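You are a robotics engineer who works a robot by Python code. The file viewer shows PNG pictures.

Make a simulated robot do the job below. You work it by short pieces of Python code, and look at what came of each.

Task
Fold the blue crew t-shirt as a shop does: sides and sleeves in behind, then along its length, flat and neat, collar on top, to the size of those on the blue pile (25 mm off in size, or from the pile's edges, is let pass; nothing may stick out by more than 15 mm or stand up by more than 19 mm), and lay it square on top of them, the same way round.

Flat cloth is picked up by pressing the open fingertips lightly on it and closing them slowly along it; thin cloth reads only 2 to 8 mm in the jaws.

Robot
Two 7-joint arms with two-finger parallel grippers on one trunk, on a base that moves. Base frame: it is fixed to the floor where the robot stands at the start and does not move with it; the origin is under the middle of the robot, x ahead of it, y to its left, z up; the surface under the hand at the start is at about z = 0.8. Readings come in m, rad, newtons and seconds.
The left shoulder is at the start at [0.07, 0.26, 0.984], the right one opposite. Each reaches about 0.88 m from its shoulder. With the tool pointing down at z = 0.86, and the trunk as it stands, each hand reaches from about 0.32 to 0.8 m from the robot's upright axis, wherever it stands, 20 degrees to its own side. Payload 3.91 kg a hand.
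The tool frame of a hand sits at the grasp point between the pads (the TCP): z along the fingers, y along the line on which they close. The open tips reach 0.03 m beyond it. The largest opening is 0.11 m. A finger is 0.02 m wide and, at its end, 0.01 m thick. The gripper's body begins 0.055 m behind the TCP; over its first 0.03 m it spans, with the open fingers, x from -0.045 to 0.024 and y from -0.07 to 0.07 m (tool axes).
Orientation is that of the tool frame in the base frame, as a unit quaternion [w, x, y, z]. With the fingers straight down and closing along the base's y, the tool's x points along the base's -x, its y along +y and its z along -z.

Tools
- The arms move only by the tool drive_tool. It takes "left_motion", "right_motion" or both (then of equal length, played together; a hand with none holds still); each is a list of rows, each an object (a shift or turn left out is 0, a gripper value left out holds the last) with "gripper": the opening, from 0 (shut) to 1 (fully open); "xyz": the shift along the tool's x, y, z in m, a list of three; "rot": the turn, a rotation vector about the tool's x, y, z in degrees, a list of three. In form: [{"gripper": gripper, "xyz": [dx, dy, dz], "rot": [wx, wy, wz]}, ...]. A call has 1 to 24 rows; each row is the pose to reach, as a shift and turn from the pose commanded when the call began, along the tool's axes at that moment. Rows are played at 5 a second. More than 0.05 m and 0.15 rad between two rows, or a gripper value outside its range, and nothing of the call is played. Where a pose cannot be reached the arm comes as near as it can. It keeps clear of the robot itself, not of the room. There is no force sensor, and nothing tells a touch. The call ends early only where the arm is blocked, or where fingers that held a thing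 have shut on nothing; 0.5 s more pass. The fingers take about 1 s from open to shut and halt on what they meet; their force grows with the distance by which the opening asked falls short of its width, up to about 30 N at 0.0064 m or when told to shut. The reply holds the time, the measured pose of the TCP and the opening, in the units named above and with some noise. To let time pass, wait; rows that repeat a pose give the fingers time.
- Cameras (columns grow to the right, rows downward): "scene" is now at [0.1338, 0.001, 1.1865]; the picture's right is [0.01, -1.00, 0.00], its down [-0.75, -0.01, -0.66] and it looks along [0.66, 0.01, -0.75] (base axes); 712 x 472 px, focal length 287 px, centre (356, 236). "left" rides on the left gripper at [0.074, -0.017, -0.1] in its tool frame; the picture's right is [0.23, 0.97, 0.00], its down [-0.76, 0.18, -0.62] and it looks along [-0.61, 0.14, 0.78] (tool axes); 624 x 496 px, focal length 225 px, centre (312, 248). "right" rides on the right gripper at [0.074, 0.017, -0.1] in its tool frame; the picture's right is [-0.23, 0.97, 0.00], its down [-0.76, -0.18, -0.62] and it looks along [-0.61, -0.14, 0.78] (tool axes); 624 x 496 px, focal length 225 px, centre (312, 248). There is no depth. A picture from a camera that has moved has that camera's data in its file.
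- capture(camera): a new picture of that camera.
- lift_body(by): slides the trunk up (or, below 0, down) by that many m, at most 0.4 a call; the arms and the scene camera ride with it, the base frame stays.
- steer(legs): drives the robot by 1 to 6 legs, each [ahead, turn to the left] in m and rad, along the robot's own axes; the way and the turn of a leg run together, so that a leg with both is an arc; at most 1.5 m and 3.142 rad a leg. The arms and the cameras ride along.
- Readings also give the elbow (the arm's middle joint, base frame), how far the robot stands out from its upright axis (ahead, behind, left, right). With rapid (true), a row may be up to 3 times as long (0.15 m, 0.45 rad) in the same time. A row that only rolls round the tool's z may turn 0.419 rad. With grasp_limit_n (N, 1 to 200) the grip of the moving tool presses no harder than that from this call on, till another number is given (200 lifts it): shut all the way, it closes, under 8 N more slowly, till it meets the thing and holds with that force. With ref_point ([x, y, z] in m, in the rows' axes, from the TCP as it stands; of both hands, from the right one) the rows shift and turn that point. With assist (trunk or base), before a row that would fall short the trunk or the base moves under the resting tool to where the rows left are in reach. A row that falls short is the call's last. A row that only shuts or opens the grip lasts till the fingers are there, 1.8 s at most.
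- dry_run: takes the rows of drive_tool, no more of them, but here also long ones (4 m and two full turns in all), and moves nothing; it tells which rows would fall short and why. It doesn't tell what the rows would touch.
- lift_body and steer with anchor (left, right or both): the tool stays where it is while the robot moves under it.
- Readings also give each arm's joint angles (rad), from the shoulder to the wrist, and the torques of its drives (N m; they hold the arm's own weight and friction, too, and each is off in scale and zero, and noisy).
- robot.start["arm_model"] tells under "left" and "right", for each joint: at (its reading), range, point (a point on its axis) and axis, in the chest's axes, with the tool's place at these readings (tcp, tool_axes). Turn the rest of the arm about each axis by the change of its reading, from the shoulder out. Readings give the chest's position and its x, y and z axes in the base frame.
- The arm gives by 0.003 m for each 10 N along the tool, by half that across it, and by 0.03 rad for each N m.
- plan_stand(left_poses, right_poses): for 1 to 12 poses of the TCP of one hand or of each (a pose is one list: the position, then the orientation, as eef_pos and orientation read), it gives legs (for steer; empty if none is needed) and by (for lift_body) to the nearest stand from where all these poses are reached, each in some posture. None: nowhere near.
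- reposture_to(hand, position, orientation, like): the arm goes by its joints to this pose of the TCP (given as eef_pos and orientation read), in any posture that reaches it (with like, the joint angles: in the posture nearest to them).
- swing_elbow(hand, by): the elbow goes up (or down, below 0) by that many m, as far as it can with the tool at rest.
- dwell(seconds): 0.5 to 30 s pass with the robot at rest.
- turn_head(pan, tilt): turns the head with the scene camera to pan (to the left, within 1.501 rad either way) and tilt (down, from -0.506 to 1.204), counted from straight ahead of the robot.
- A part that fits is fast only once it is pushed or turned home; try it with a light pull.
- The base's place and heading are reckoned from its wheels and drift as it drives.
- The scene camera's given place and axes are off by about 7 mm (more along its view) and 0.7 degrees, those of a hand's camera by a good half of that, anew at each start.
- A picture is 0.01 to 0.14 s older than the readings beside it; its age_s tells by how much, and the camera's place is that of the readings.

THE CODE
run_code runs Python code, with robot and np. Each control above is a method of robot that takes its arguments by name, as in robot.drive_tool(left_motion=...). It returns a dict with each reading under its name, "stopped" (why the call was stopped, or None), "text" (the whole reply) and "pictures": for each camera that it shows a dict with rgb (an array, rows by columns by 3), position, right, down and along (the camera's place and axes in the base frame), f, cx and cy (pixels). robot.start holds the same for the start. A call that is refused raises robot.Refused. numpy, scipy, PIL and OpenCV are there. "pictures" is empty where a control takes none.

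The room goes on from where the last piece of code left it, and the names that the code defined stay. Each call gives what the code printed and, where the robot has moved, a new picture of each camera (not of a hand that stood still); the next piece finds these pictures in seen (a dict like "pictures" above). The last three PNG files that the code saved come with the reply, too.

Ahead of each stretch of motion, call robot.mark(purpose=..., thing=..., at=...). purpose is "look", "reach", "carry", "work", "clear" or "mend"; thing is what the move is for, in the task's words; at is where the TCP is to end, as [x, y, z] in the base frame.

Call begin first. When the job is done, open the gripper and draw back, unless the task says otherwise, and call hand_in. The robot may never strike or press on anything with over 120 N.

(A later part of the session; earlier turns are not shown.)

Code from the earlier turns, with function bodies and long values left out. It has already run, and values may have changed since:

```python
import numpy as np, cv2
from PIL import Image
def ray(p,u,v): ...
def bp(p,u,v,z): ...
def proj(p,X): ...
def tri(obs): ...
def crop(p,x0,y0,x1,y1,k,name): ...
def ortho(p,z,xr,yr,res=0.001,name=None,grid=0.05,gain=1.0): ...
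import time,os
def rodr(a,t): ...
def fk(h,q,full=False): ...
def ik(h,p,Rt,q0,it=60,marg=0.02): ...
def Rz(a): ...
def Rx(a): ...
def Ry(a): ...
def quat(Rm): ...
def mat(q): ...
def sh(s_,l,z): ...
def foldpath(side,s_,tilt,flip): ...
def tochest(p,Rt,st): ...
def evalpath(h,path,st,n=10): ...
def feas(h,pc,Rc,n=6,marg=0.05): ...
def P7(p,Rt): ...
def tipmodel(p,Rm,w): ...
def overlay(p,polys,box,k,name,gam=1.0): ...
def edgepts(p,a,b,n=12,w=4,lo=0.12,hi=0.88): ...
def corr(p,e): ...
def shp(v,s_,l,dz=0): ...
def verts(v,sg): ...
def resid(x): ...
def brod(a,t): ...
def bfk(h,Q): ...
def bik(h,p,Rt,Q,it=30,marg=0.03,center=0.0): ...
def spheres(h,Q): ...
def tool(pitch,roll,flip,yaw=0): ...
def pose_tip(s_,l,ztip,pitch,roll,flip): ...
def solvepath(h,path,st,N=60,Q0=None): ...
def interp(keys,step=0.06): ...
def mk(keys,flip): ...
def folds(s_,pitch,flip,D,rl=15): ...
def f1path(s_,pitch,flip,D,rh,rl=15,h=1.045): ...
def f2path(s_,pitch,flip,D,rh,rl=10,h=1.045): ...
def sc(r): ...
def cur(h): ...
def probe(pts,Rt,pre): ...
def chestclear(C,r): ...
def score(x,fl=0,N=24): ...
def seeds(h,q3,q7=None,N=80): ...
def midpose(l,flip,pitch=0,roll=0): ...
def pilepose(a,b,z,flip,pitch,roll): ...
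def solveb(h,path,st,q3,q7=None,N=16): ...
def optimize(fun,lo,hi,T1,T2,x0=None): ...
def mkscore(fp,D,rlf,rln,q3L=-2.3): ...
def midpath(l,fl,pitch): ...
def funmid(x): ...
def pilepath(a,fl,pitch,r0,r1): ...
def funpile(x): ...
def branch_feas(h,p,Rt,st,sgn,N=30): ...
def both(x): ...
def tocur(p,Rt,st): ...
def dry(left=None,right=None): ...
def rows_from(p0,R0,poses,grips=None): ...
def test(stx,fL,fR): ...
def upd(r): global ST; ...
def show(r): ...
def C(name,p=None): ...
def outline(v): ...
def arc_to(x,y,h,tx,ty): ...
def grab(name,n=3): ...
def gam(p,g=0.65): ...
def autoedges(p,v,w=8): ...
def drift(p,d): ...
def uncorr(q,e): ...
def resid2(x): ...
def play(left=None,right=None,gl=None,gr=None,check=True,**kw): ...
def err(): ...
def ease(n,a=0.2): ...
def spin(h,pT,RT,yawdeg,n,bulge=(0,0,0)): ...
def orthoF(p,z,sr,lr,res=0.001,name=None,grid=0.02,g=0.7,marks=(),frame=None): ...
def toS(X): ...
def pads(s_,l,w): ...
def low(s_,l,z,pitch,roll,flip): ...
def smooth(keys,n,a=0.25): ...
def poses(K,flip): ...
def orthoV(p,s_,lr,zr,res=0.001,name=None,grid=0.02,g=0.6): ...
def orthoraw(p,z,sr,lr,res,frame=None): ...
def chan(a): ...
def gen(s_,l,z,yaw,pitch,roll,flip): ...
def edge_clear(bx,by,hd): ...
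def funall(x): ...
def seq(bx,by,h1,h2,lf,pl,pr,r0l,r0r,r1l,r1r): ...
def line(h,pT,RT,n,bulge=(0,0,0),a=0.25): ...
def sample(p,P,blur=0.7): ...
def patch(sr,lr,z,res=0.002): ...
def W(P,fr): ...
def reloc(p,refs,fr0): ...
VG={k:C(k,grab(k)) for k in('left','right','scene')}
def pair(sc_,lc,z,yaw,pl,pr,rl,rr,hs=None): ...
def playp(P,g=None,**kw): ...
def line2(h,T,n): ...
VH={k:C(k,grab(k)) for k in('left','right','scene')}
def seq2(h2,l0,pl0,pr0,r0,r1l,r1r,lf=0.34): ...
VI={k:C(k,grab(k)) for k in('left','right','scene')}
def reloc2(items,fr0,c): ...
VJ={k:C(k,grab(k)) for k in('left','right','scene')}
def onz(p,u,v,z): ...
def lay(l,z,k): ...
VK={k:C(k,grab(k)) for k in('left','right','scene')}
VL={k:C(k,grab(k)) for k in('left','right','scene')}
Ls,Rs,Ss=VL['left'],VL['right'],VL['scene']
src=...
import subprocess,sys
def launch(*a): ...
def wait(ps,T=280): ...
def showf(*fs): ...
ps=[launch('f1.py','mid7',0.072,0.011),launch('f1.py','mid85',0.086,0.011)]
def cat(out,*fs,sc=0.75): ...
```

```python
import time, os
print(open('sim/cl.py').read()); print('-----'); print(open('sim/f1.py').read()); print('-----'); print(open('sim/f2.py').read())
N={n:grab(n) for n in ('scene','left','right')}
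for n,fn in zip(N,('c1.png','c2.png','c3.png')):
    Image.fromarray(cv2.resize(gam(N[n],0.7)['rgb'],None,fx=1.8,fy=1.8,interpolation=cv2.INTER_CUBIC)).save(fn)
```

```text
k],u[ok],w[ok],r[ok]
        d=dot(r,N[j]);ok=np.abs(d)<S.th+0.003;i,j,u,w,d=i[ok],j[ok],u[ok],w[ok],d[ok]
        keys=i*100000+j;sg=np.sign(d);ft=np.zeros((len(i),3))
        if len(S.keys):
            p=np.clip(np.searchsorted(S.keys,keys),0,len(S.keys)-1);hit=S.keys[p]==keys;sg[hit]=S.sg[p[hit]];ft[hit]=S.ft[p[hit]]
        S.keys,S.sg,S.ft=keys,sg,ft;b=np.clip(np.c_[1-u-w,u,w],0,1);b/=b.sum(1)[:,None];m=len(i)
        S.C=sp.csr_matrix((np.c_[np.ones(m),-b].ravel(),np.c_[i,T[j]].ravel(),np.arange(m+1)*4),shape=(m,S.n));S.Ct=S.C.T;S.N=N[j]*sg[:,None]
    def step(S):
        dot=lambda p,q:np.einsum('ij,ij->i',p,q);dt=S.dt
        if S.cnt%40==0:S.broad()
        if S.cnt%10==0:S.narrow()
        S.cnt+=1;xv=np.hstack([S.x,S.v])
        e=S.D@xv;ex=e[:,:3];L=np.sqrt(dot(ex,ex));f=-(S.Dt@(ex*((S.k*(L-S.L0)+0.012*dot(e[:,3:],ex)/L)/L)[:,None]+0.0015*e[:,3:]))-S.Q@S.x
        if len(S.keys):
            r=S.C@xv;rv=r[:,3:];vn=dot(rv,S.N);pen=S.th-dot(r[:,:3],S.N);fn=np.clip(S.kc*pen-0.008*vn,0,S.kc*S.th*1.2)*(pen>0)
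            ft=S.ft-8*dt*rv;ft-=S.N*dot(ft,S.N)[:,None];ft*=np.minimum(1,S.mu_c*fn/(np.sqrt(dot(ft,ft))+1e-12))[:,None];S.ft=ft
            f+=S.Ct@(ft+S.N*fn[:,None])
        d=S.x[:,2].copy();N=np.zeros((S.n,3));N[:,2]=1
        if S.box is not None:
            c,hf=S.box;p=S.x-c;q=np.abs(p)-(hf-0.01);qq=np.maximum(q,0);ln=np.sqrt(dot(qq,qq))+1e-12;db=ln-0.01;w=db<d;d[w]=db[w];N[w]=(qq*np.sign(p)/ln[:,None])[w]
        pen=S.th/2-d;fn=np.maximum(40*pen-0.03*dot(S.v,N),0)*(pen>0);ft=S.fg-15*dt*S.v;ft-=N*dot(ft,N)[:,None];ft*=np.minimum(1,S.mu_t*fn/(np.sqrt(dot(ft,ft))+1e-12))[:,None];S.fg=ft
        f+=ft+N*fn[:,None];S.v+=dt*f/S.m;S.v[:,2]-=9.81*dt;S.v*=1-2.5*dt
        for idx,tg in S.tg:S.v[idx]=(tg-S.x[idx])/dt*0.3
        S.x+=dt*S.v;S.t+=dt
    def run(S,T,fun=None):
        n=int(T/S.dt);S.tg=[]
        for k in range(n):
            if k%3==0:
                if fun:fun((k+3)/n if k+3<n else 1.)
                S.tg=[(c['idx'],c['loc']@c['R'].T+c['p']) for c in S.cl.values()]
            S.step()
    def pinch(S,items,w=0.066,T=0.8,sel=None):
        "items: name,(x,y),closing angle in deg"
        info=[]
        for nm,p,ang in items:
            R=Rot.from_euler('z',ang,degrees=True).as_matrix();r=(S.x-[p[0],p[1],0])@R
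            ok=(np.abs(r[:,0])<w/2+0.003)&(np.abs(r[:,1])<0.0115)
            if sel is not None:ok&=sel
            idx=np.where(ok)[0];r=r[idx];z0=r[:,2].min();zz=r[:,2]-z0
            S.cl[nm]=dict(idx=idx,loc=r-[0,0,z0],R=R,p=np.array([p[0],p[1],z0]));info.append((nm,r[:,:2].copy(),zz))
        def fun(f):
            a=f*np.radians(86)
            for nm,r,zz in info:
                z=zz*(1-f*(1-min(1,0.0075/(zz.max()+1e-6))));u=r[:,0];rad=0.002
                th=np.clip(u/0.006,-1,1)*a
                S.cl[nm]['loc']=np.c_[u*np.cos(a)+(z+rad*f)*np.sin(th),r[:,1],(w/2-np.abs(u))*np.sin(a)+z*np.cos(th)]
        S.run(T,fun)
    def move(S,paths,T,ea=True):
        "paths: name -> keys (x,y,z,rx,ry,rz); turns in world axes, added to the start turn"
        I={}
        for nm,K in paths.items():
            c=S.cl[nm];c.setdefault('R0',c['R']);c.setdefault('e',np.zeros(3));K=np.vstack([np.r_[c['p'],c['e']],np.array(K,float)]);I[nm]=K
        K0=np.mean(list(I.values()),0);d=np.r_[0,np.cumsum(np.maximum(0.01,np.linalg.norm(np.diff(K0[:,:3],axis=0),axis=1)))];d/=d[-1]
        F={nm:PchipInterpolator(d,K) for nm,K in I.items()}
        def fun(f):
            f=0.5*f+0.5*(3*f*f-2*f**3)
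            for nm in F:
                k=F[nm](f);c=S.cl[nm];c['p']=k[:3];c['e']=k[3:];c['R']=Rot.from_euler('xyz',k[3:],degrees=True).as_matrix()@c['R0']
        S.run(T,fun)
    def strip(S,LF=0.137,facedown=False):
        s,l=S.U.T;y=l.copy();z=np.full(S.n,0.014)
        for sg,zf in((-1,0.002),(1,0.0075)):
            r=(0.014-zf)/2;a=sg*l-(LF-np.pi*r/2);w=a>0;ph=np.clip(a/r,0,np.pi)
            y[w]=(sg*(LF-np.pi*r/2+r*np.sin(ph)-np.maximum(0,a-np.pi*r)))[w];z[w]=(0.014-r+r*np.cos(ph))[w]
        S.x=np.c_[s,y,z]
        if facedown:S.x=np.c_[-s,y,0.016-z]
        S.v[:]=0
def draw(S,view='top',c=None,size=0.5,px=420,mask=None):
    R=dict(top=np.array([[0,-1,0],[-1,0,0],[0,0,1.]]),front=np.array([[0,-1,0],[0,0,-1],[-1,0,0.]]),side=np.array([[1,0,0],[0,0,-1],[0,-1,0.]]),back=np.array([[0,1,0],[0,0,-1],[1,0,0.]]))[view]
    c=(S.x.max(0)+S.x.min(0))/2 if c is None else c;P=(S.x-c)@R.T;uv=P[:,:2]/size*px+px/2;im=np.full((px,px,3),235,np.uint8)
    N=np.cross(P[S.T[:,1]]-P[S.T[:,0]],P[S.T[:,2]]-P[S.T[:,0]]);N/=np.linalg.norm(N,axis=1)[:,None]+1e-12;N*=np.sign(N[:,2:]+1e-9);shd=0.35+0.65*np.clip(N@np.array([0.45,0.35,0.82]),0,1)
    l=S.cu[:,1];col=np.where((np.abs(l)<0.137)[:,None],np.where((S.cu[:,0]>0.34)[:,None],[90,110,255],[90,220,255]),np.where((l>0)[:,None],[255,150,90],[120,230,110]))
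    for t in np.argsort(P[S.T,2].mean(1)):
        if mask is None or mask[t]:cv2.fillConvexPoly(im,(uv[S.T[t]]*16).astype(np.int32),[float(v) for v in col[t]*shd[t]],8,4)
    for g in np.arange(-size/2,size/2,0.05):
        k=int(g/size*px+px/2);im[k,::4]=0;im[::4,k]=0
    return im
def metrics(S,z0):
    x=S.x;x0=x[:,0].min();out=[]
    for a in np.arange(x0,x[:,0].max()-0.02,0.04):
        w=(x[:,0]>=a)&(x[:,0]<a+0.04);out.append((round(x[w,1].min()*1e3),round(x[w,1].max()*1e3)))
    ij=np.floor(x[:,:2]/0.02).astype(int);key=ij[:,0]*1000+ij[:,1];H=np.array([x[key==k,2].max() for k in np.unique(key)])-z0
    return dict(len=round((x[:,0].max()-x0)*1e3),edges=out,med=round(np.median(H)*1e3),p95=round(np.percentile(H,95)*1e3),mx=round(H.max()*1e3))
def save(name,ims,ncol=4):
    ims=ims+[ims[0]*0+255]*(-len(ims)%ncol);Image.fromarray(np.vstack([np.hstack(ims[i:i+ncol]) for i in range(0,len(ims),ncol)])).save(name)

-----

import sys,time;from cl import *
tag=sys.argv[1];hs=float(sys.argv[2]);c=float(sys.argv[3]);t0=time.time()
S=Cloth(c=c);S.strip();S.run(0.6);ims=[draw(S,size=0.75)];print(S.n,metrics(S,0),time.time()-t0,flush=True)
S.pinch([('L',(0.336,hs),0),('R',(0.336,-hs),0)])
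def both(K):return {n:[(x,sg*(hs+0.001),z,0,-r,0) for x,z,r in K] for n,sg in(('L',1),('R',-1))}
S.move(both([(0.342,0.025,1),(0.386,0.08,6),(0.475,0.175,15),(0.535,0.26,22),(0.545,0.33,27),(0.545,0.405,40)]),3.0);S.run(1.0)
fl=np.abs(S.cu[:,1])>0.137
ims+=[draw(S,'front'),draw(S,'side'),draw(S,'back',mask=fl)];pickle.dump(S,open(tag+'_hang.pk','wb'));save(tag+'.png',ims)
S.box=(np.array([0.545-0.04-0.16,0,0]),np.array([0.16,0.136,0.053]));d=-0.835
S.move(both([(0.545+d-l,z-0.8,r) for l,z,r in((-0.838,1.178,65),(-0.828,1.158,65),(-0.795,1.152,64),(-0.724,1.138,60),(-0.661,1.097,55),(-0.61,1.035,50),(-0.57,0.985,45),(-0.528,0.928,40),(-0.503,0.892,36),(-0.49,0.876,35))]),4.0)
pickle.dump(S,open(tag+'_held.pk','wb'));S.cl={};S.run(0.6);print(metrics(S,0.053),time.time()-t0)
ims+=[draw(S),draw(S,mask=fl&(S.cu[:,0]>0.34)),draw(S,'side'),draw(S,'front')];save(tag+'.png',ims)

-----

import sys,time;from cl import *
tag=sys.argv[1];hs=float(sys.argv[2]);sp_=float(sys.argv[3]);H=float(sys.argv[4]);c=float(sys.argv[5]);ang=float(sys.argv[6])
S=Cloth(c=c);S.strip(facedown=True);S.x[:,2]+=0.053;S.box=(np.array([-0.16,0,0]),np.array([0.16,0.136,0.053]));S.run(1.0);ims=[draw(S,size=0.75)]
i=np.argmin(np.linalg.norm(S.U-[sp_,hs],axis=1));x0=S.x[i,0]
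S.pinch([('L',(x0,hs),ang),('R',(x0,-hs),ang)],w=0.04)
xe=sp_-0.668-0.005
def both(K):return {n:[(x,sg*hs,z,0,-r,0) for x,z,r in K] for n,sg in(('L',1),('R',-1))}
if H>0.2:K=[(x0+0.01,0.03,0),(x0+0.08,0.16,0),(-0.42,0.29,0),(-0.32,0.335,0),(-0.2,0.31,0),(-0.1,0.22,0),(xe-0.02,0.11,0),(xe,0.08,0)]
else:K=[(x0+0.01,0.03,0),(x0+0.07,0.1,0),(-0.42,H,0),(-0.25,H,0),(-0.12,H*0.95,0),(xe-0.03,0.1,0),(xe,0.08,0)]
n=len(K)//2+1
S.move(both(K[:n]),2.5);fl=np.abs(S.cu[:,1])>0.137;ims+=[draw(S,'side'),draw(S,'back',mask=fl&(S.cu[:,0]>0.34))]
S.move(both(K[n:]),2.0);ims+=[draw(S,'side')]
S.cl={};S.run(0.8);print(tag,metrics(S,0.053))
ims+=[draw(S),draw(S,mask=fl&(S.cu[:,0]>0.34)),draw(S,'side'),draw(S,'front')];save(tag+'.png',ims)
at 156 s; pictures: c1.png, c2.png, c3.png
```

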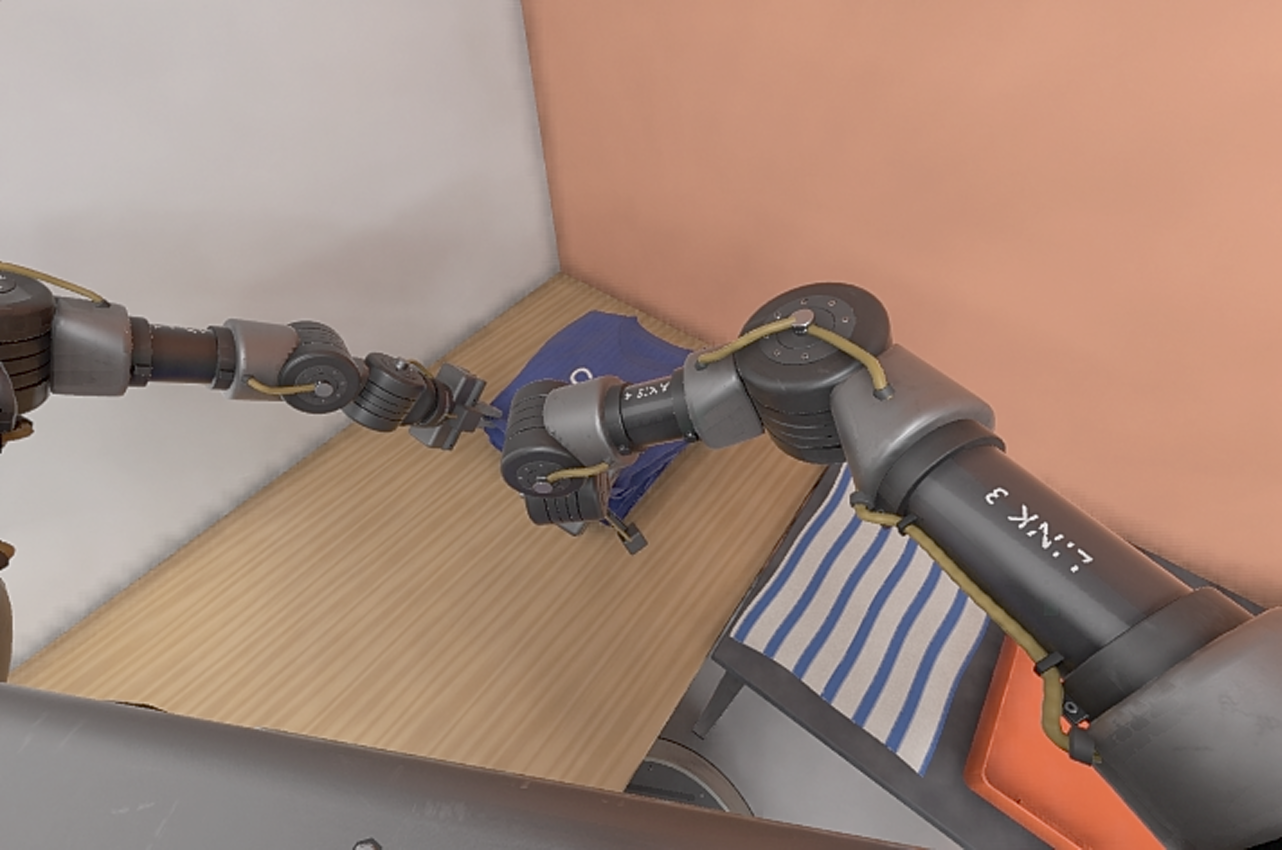

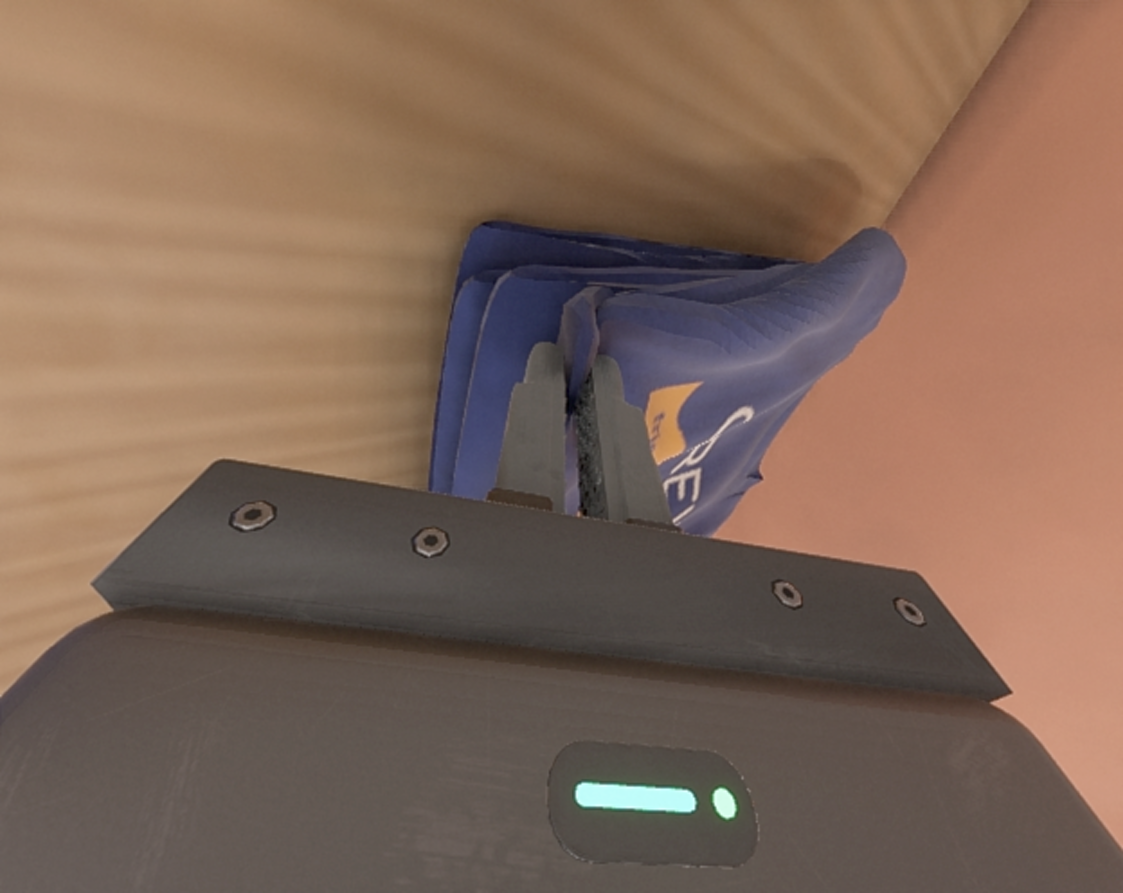

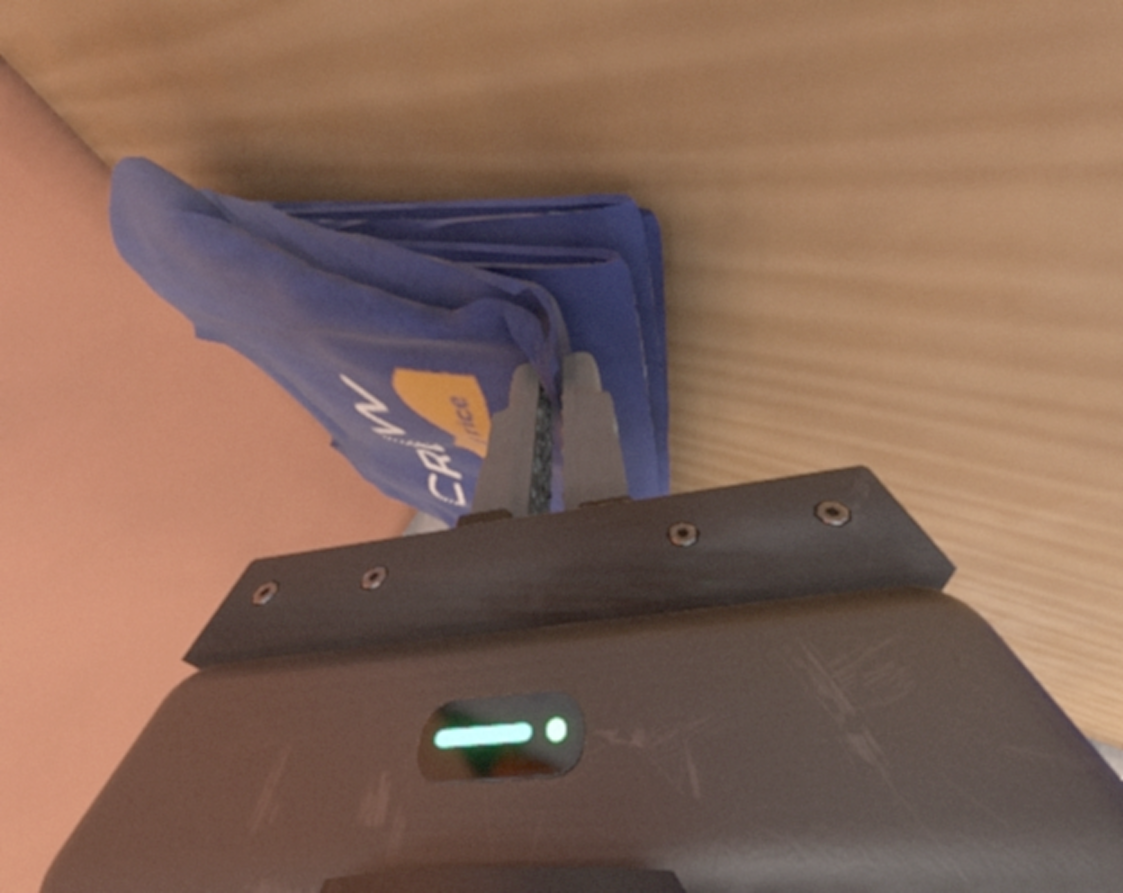

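```python
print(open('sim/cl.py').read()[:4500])
cat('o.png','outer.png','mid7.png',sc=0.75)
```

```text
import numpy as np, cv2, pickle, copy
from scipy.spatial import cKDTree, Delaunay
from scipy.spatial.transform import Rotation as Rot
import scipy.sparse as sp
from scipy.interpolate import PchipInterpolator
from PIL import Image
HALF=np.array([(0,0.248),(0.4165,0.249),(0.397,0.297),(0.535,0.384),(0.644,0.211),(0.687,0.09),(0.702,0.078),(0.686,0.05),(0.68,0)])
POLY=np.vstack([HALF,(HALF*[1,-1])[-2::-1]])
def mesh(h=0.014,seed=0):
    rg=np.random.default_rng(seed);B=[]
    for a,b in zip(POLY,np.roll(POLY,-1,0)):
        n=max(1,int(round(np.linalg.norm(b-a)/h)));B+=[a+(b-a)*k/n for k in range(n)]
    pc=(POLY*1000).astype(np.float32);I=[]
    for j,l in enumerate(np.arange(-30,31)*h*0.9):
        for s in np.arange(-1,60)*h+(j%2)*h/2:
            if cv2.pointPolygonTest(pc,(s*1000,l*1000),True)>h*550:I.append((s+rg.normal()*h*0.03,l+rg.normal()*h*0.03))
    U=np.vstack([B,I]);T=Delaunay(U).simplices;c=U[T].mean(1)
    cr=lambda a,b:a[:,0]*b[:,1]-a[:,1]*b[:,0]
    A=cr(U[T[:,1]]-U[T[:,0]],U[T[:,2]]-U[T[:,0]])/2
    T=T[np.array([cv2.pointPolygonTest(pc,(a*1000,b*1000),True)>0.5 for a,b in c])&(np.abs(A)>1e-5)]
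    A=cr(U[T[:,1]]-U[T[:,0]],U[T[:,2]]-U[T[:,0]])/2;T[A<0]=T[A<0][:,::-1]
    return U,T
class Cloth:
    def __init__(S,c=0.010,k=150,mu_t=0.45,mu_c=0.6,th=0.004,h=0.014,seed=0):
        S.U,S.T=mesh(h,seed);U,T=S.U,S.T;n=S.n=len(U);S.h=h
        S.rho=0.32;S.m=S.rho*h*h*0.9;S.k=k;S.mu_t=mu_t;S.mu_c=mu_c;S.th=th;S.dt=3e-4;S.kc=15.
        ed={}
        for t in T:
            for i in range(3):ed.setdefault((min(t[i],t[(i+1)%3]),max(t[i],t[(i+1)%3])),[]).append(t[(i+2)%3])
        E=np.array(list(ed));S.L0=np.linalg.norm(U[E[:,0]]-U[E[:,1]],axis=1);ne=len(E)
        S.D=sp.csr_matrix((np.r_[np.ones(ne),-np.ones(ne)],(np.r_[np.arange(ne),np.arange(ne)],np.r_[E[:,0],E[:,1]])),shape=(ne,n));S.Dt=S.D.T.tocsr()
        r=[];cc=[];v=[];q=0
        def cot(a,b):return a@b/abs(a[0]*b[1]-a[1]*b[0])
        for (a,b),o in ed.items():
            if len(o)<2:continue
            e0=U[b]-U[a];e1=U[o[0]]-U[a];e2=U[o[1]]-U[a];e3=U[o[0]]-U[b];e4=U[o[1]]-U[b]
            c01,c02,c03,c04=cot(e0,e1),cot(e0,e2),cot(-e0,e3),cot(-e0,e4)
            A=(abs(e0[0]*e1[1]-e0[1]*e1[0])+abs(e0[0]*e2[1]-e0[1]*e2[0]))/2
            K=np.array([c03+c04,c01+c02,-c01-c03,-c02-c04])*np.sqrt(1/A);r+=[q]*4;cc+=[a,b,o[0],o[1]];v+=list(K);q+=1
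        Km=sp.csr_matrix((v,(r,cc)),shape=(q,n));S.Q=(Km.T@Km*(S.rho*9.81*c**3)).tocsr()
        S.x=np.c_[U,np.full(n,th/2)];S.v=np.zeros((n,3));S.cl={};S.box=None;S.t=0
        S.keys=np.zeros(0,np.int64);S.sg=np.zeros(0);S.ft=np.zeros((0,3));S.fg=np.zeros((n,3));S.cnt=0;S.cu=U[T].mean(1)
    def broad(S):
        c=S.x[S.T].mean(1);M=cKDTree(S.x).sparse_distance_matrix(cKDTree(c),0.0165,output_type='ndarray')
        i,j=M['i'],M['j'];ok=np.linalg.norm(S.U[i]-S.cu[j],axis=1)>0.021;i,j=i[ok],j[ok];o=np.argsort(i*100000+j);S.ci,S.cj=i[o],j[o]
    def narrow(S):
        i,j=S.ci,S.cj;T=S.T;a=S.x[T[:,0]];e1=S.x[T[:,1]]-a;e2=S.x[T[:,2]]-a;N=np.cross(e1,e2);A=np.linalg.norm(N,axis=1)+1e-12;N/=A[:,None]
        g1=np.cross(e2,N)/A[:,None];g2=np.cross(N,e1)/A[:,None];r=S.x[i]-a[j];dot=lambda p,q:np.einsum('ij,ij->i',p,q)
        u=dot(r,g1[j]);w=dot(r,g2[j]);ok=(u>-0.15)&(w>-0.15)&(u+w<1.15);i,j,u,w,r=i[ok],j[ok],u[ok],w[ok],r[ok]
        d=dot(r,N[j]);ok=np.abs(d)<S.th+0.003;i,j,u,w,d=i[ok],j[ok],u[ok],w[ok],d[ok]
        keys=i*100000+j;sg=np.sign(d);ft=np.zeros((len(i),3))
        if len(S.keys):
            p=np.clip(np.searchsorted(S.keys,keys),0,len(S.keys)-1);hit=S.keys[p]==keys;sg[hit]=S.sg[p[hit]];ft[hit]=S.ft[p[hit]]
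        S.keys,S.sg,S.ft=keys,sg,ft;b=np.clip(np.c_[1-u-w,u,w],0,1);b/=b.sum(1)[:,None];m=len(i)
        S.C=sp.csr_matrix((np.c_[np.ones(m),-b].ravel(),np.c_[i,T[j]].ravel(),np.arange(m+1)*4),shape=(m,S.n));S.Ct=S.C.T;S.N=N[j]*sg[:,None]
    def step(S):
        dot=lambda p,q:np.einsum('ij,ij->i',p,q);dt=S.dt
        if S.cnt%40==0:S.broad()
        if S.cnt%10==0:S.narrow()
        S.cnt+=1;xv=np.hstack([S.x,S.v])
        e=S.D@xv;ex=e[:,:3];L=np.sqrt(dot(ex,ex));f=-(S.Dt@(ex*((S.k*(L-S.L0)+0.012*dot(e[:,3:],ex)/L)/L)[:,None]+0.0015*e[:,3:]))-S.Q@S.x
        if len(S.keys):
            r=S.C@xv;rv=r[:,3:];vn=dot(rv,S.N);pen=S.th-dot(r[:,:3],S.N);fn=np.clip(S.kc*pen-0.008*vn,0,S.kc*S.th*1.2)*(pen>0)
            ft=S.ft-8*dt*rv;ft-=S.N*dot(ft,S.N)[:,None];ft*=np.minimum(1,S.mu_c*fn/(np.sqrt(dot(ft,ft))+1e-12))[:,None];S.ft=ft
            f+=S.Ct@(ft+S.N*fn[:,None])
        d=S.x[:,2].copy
at 156 s; pictures: o.png
```

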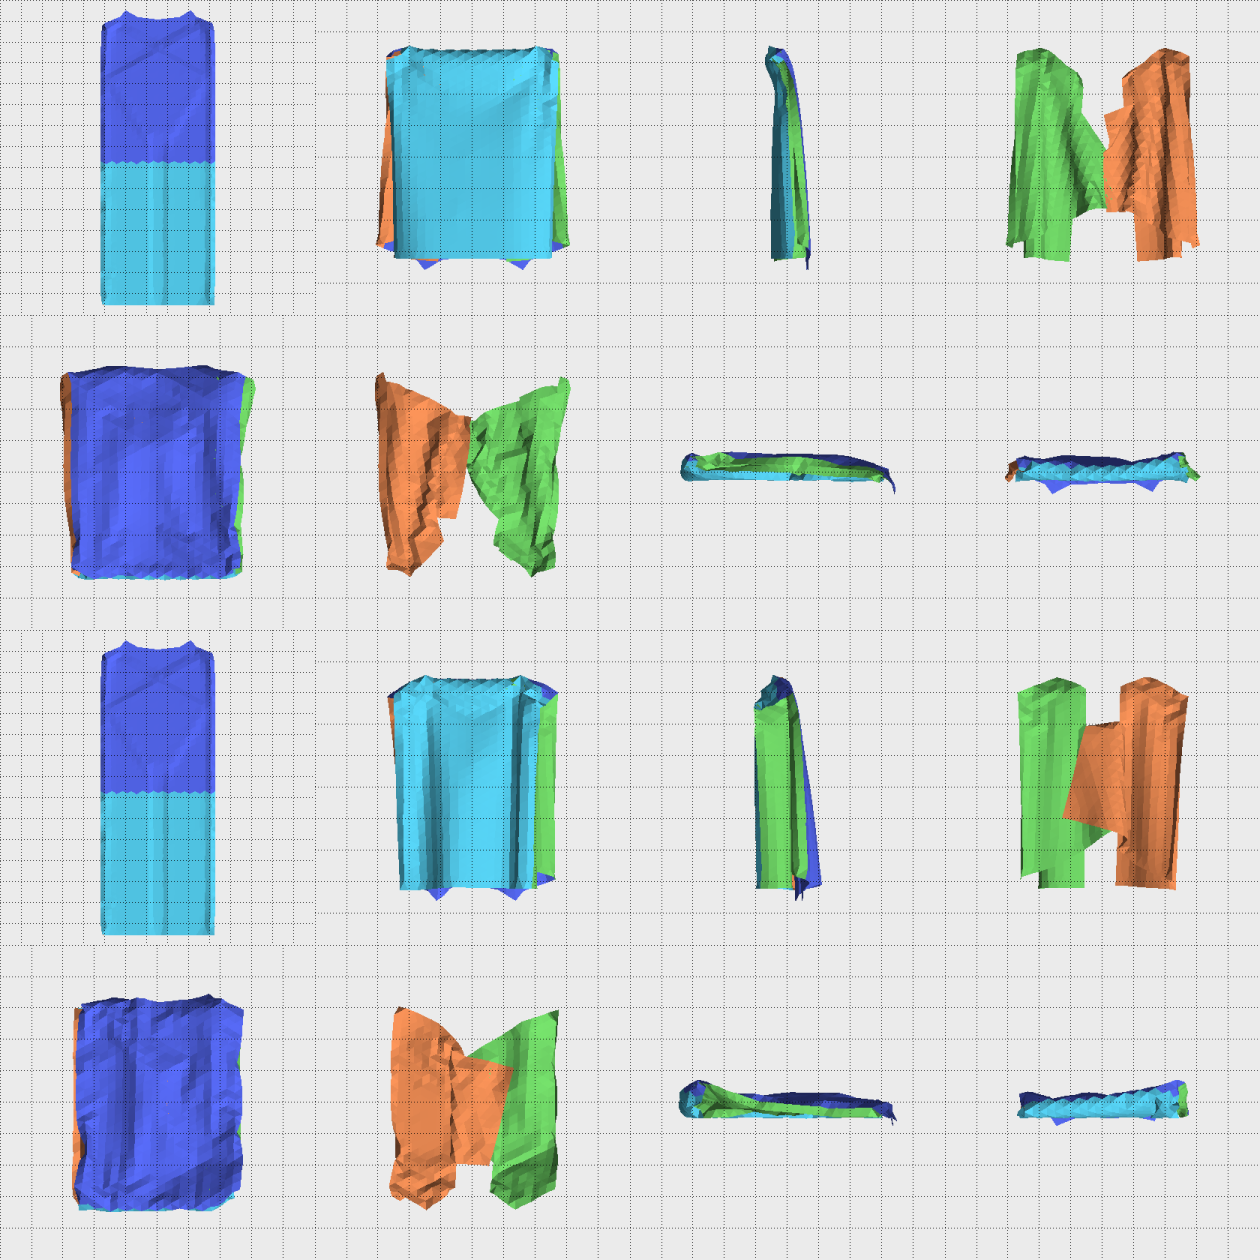

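```python
open('sim/g1.py','w').write('''
import sys,time;from cl import *
tag=sys.argv[1];hs=float(sys.argv[2]);c=float(sys.argv[3]);mu=float(sys.argv[4]);t0=time.time()
S=Cloth(c=c,mu_c=mu);S.strip();S.run(0.6);ims=[]
S.pinch([('L',(0.336,hs),0),('R',(0.336,-hs),0)])
def both(K):return {n:[(x,sg*(hs+0.001),z,0,-r,0) for x,z,r in K] for n,sg in(('L',1),('R',-1))}
S.move(both([(0.342,0.025,1),(0.386,0.08,6),(0.475,0.175,15),(0.535,0.26,22),(0.545,0.33,27),(0.545,0.405,40)]),3.0);S.run(2.0)
fl=np.abs(S.cu[:,1])>0.137
ims+=[draw(S,'back',mask=fl)];pickle.dump(S,open(tag+'_hang.pk','wb'))
S.box=(np.array([0.545-0.04-0.16,0,0]),np.array([0.16,0.136,0.053]));d=-0.835
S.move(both([(0.545+d-l,z-0.8,r) for l,z,r in((-0.838,1.178,65),(-0.828,1.158,65),(-0.795,1.152,64),(-0.724,1.138,60),(-0.661,1.097,55),(-0.61,1.035,50),(-0.57,0.985,45),(-0.528,0.928,40),(-0.503,0.892,36),(-0.49,0.876,35))]),4.0)
pickle.dump(S,open(tag+'_held.pk','wb'));S.cl={};S.run(0.6);print(tag,metrics(S,0.053),time.time()-t0)
ims+=[draw(S),draw(S,mask=fl&(S.cu[:,0]>0.34)),draw(S,'side')];save(tag+'.png',ims)
''')
wait([launch('g1.py','A',0.108,0.006,0.4),launch('g1.py','B',0.108,0.008,0.25)])
wait([launch('g1.py','Cc',0.108,0.0045,0.6),launch('g1.py','D',0.108,0.013,0.4)])
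cat('o.png','A.png','B.png','Cc.png','D.png')
```

```text
A {'len': 345, 'edges': [(-138, 137), (-140, 136), (-140, 138), (-142, 137), (-147, 143), (-150, 148), (-151, 152), (-151, 155), (-149, 151)], 'med': 29, 'p95': 37, 'mx': 39} 44.353341579437256

B {'len': 342, 'edges': [(-138, 137), (-139, 137), (-140, 138), (-139, 140), (-142, 149), (-144, 151), (-145, 151), (-150, 156), (-149, 141)], 'med': 26, 'p95': 35, 'mx': 40} 43.273399353027344

Cc {'len': 343, 'edges': [(-138, 136), (-138, 136), (-140, 137), (-139, 143), (-139, 147), (-140, 149), (-146, 150), (-147, 150), (-142, 137)], 'med': 30, 'p95': 38, 'mx': 40} 41.532968521118164

D {'len': 352, 'edges': [(-139, 137), (-140, 136), (-140, 142), (-148, 145), (-160, 148), (-165, 153), (-166, 154), (-169, 155), (-148, 153)], 'med': 22, 'p95': 34, 'mx': 38} 42.77444791793823
at 156 s; pictures: Cc.png, D.png, o.png
```

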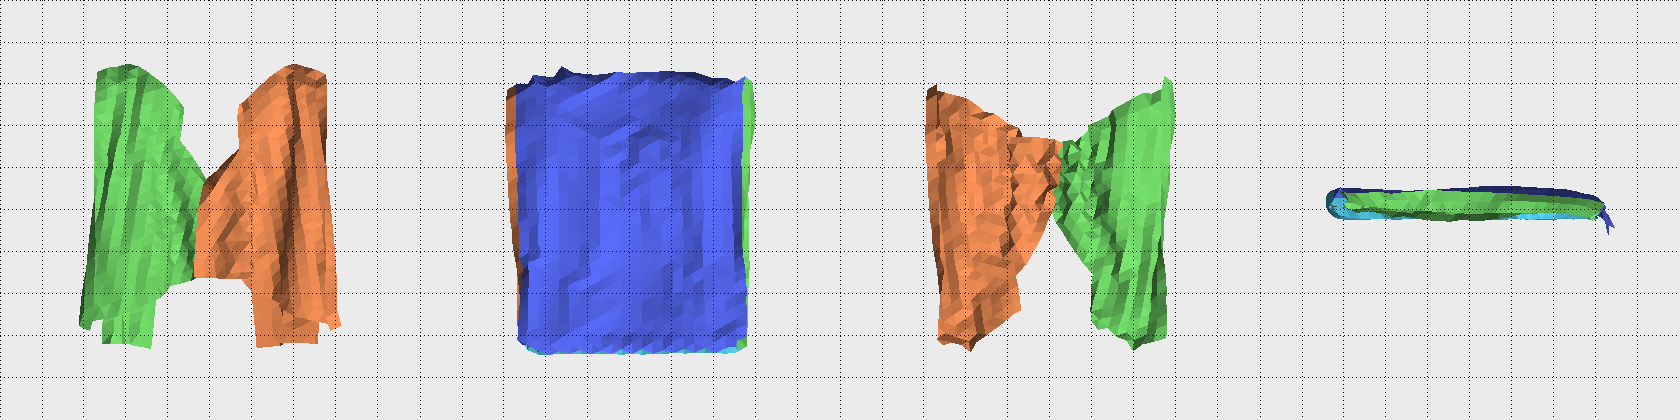

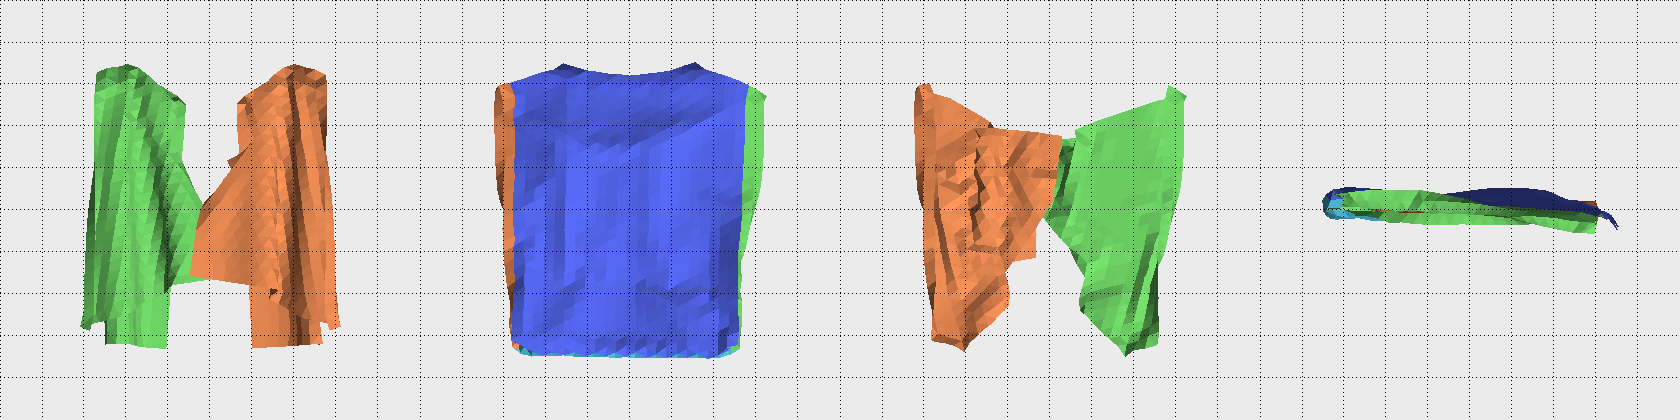

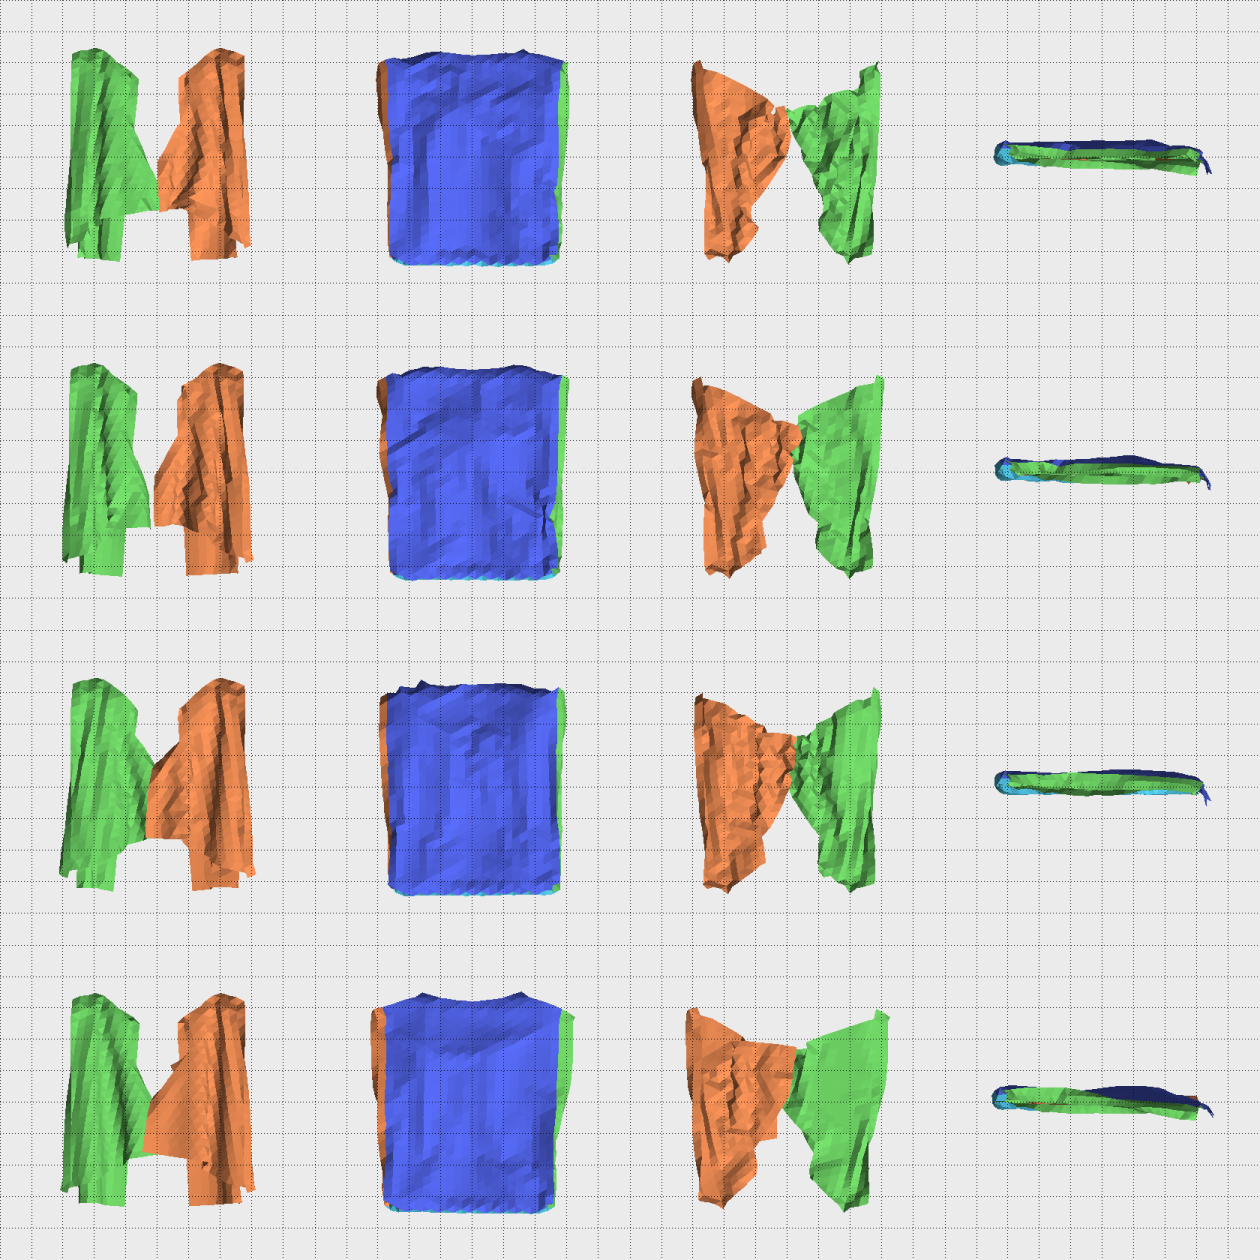

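```python
ps=[launch('g1.py','E',0.108,0.017,0.4),launch('g1.py','F',0.075,0.017,0.4)]
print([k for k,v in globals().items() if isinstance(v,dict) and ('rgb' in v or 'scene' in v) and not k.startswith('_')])
wait(ps)
wait([launch('g1.py','G',0.108,0.021,0.4),launch('g1.py','H',0.075,0.013,0.4)])
cat('o.png','E.png','F.png','G.png','H.png')
```

```text
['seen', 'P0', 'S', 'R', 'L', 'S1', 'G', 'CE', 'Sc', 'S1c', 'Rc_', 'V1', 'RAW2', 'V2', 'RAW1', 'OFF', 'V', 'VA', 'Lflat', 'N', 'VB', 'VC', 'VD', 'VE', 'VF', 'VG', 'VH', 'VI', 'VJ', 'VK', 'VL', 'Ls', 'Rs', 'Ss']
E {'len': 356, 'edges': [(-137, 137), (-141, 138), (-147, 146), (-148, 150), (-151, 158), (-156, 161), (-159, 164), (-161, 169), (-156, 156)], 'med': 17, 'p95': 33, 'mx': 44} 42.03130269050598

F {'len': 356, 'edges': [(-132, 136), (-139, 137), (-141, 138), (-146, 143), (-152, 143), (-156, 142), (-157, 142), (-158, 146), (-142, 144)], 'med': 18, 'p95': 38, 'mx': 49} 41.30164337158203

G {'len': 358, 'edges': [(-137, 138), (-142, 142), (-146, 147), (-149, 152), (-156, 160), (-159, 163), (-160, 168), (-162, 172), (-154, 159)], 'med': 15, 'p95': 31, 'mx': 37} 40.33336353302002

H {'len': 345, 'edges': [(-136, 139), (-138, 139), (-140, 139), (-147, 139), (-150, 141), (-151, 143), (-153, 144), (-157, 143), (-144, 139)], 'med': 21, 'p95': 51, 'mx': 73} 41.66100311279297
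at 156 s; pictures: G.png, H.png, o.png
```

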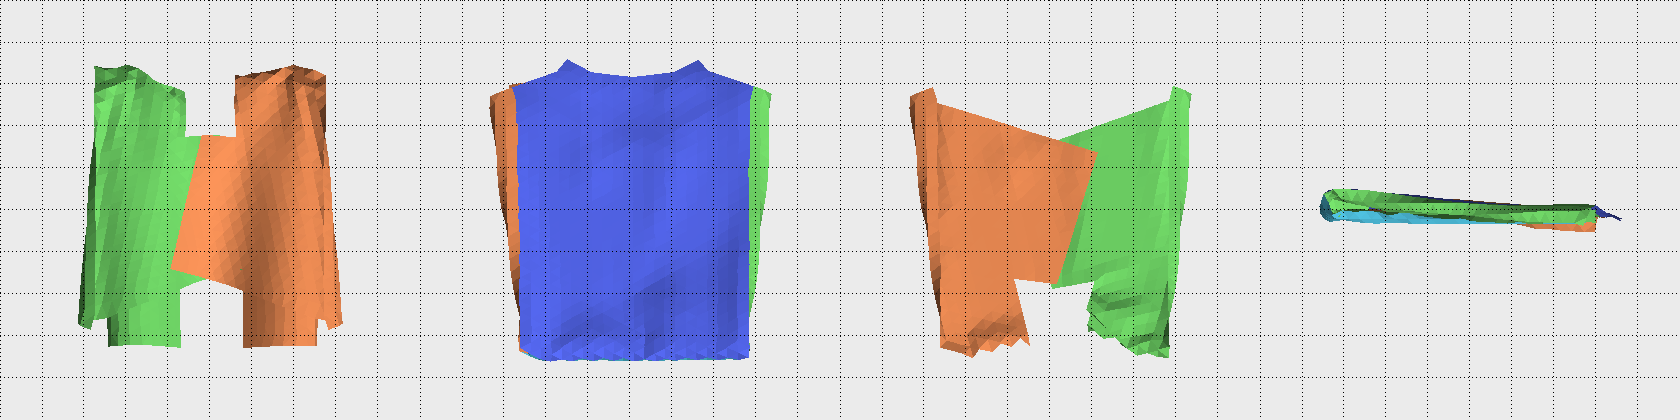

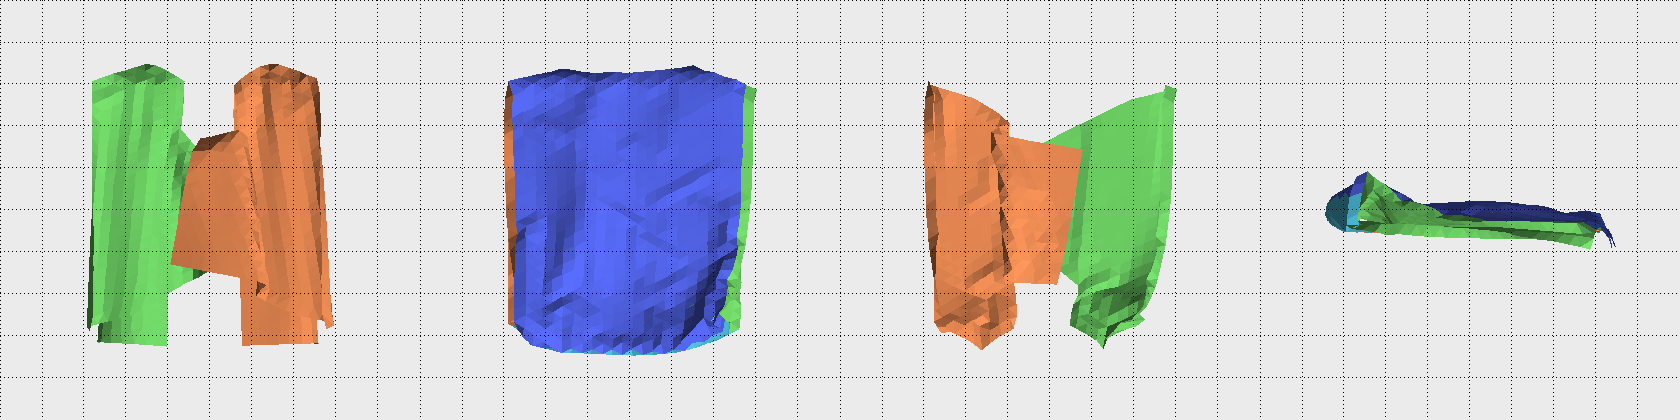

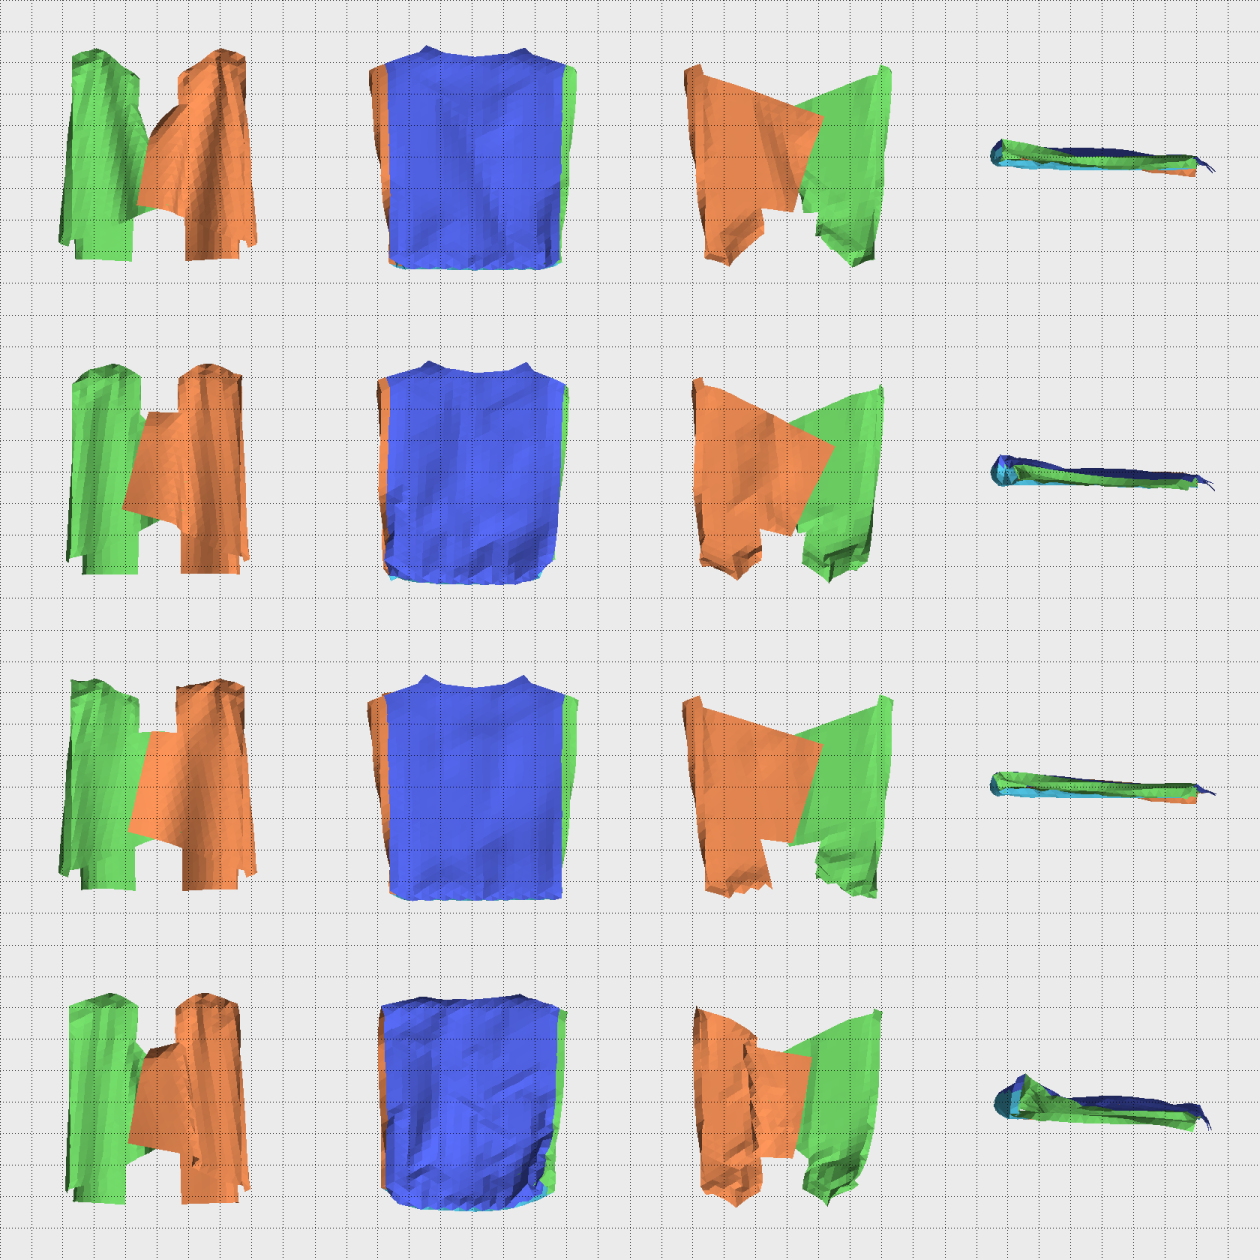

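```python
def sheet(D,fn,names=('scene','left','right')):
    ims=[cv2.resize(gam(D[n],0.7)['rgb'],(640,480),interpolation=cv2.INTER_AREA) for n in names if n in D]
    return np.hstack(ims+[ims[0]*0]*(3-len(ims)))
for k in 'VE VF VG VH VI VJ VK VL'.split():print(k,list(globals()[k]))
Image.fromarray(np.vstack([sheet(D,0) for D in (VG,VH,VI)])).save('c1.png')
Image.fromarray(np.vstack([sheet(D,0) for D in (VJ,VK,VL)])).save('c2.png')
```

```text
VE ['left', 'right', 'scene']
VF ['left', 'right', 'scene']
VG ['left', 'right', 'scene']
VH ['left', 'right', 'scene']
VI ['left', 'right', 'scene']
VJ ['left', 'right', 'scene']
VK ['left', 'right', 'scene']
VL ['left', 'right', 'scene']
at 156 s; pictures: c1.png, c2.png
```

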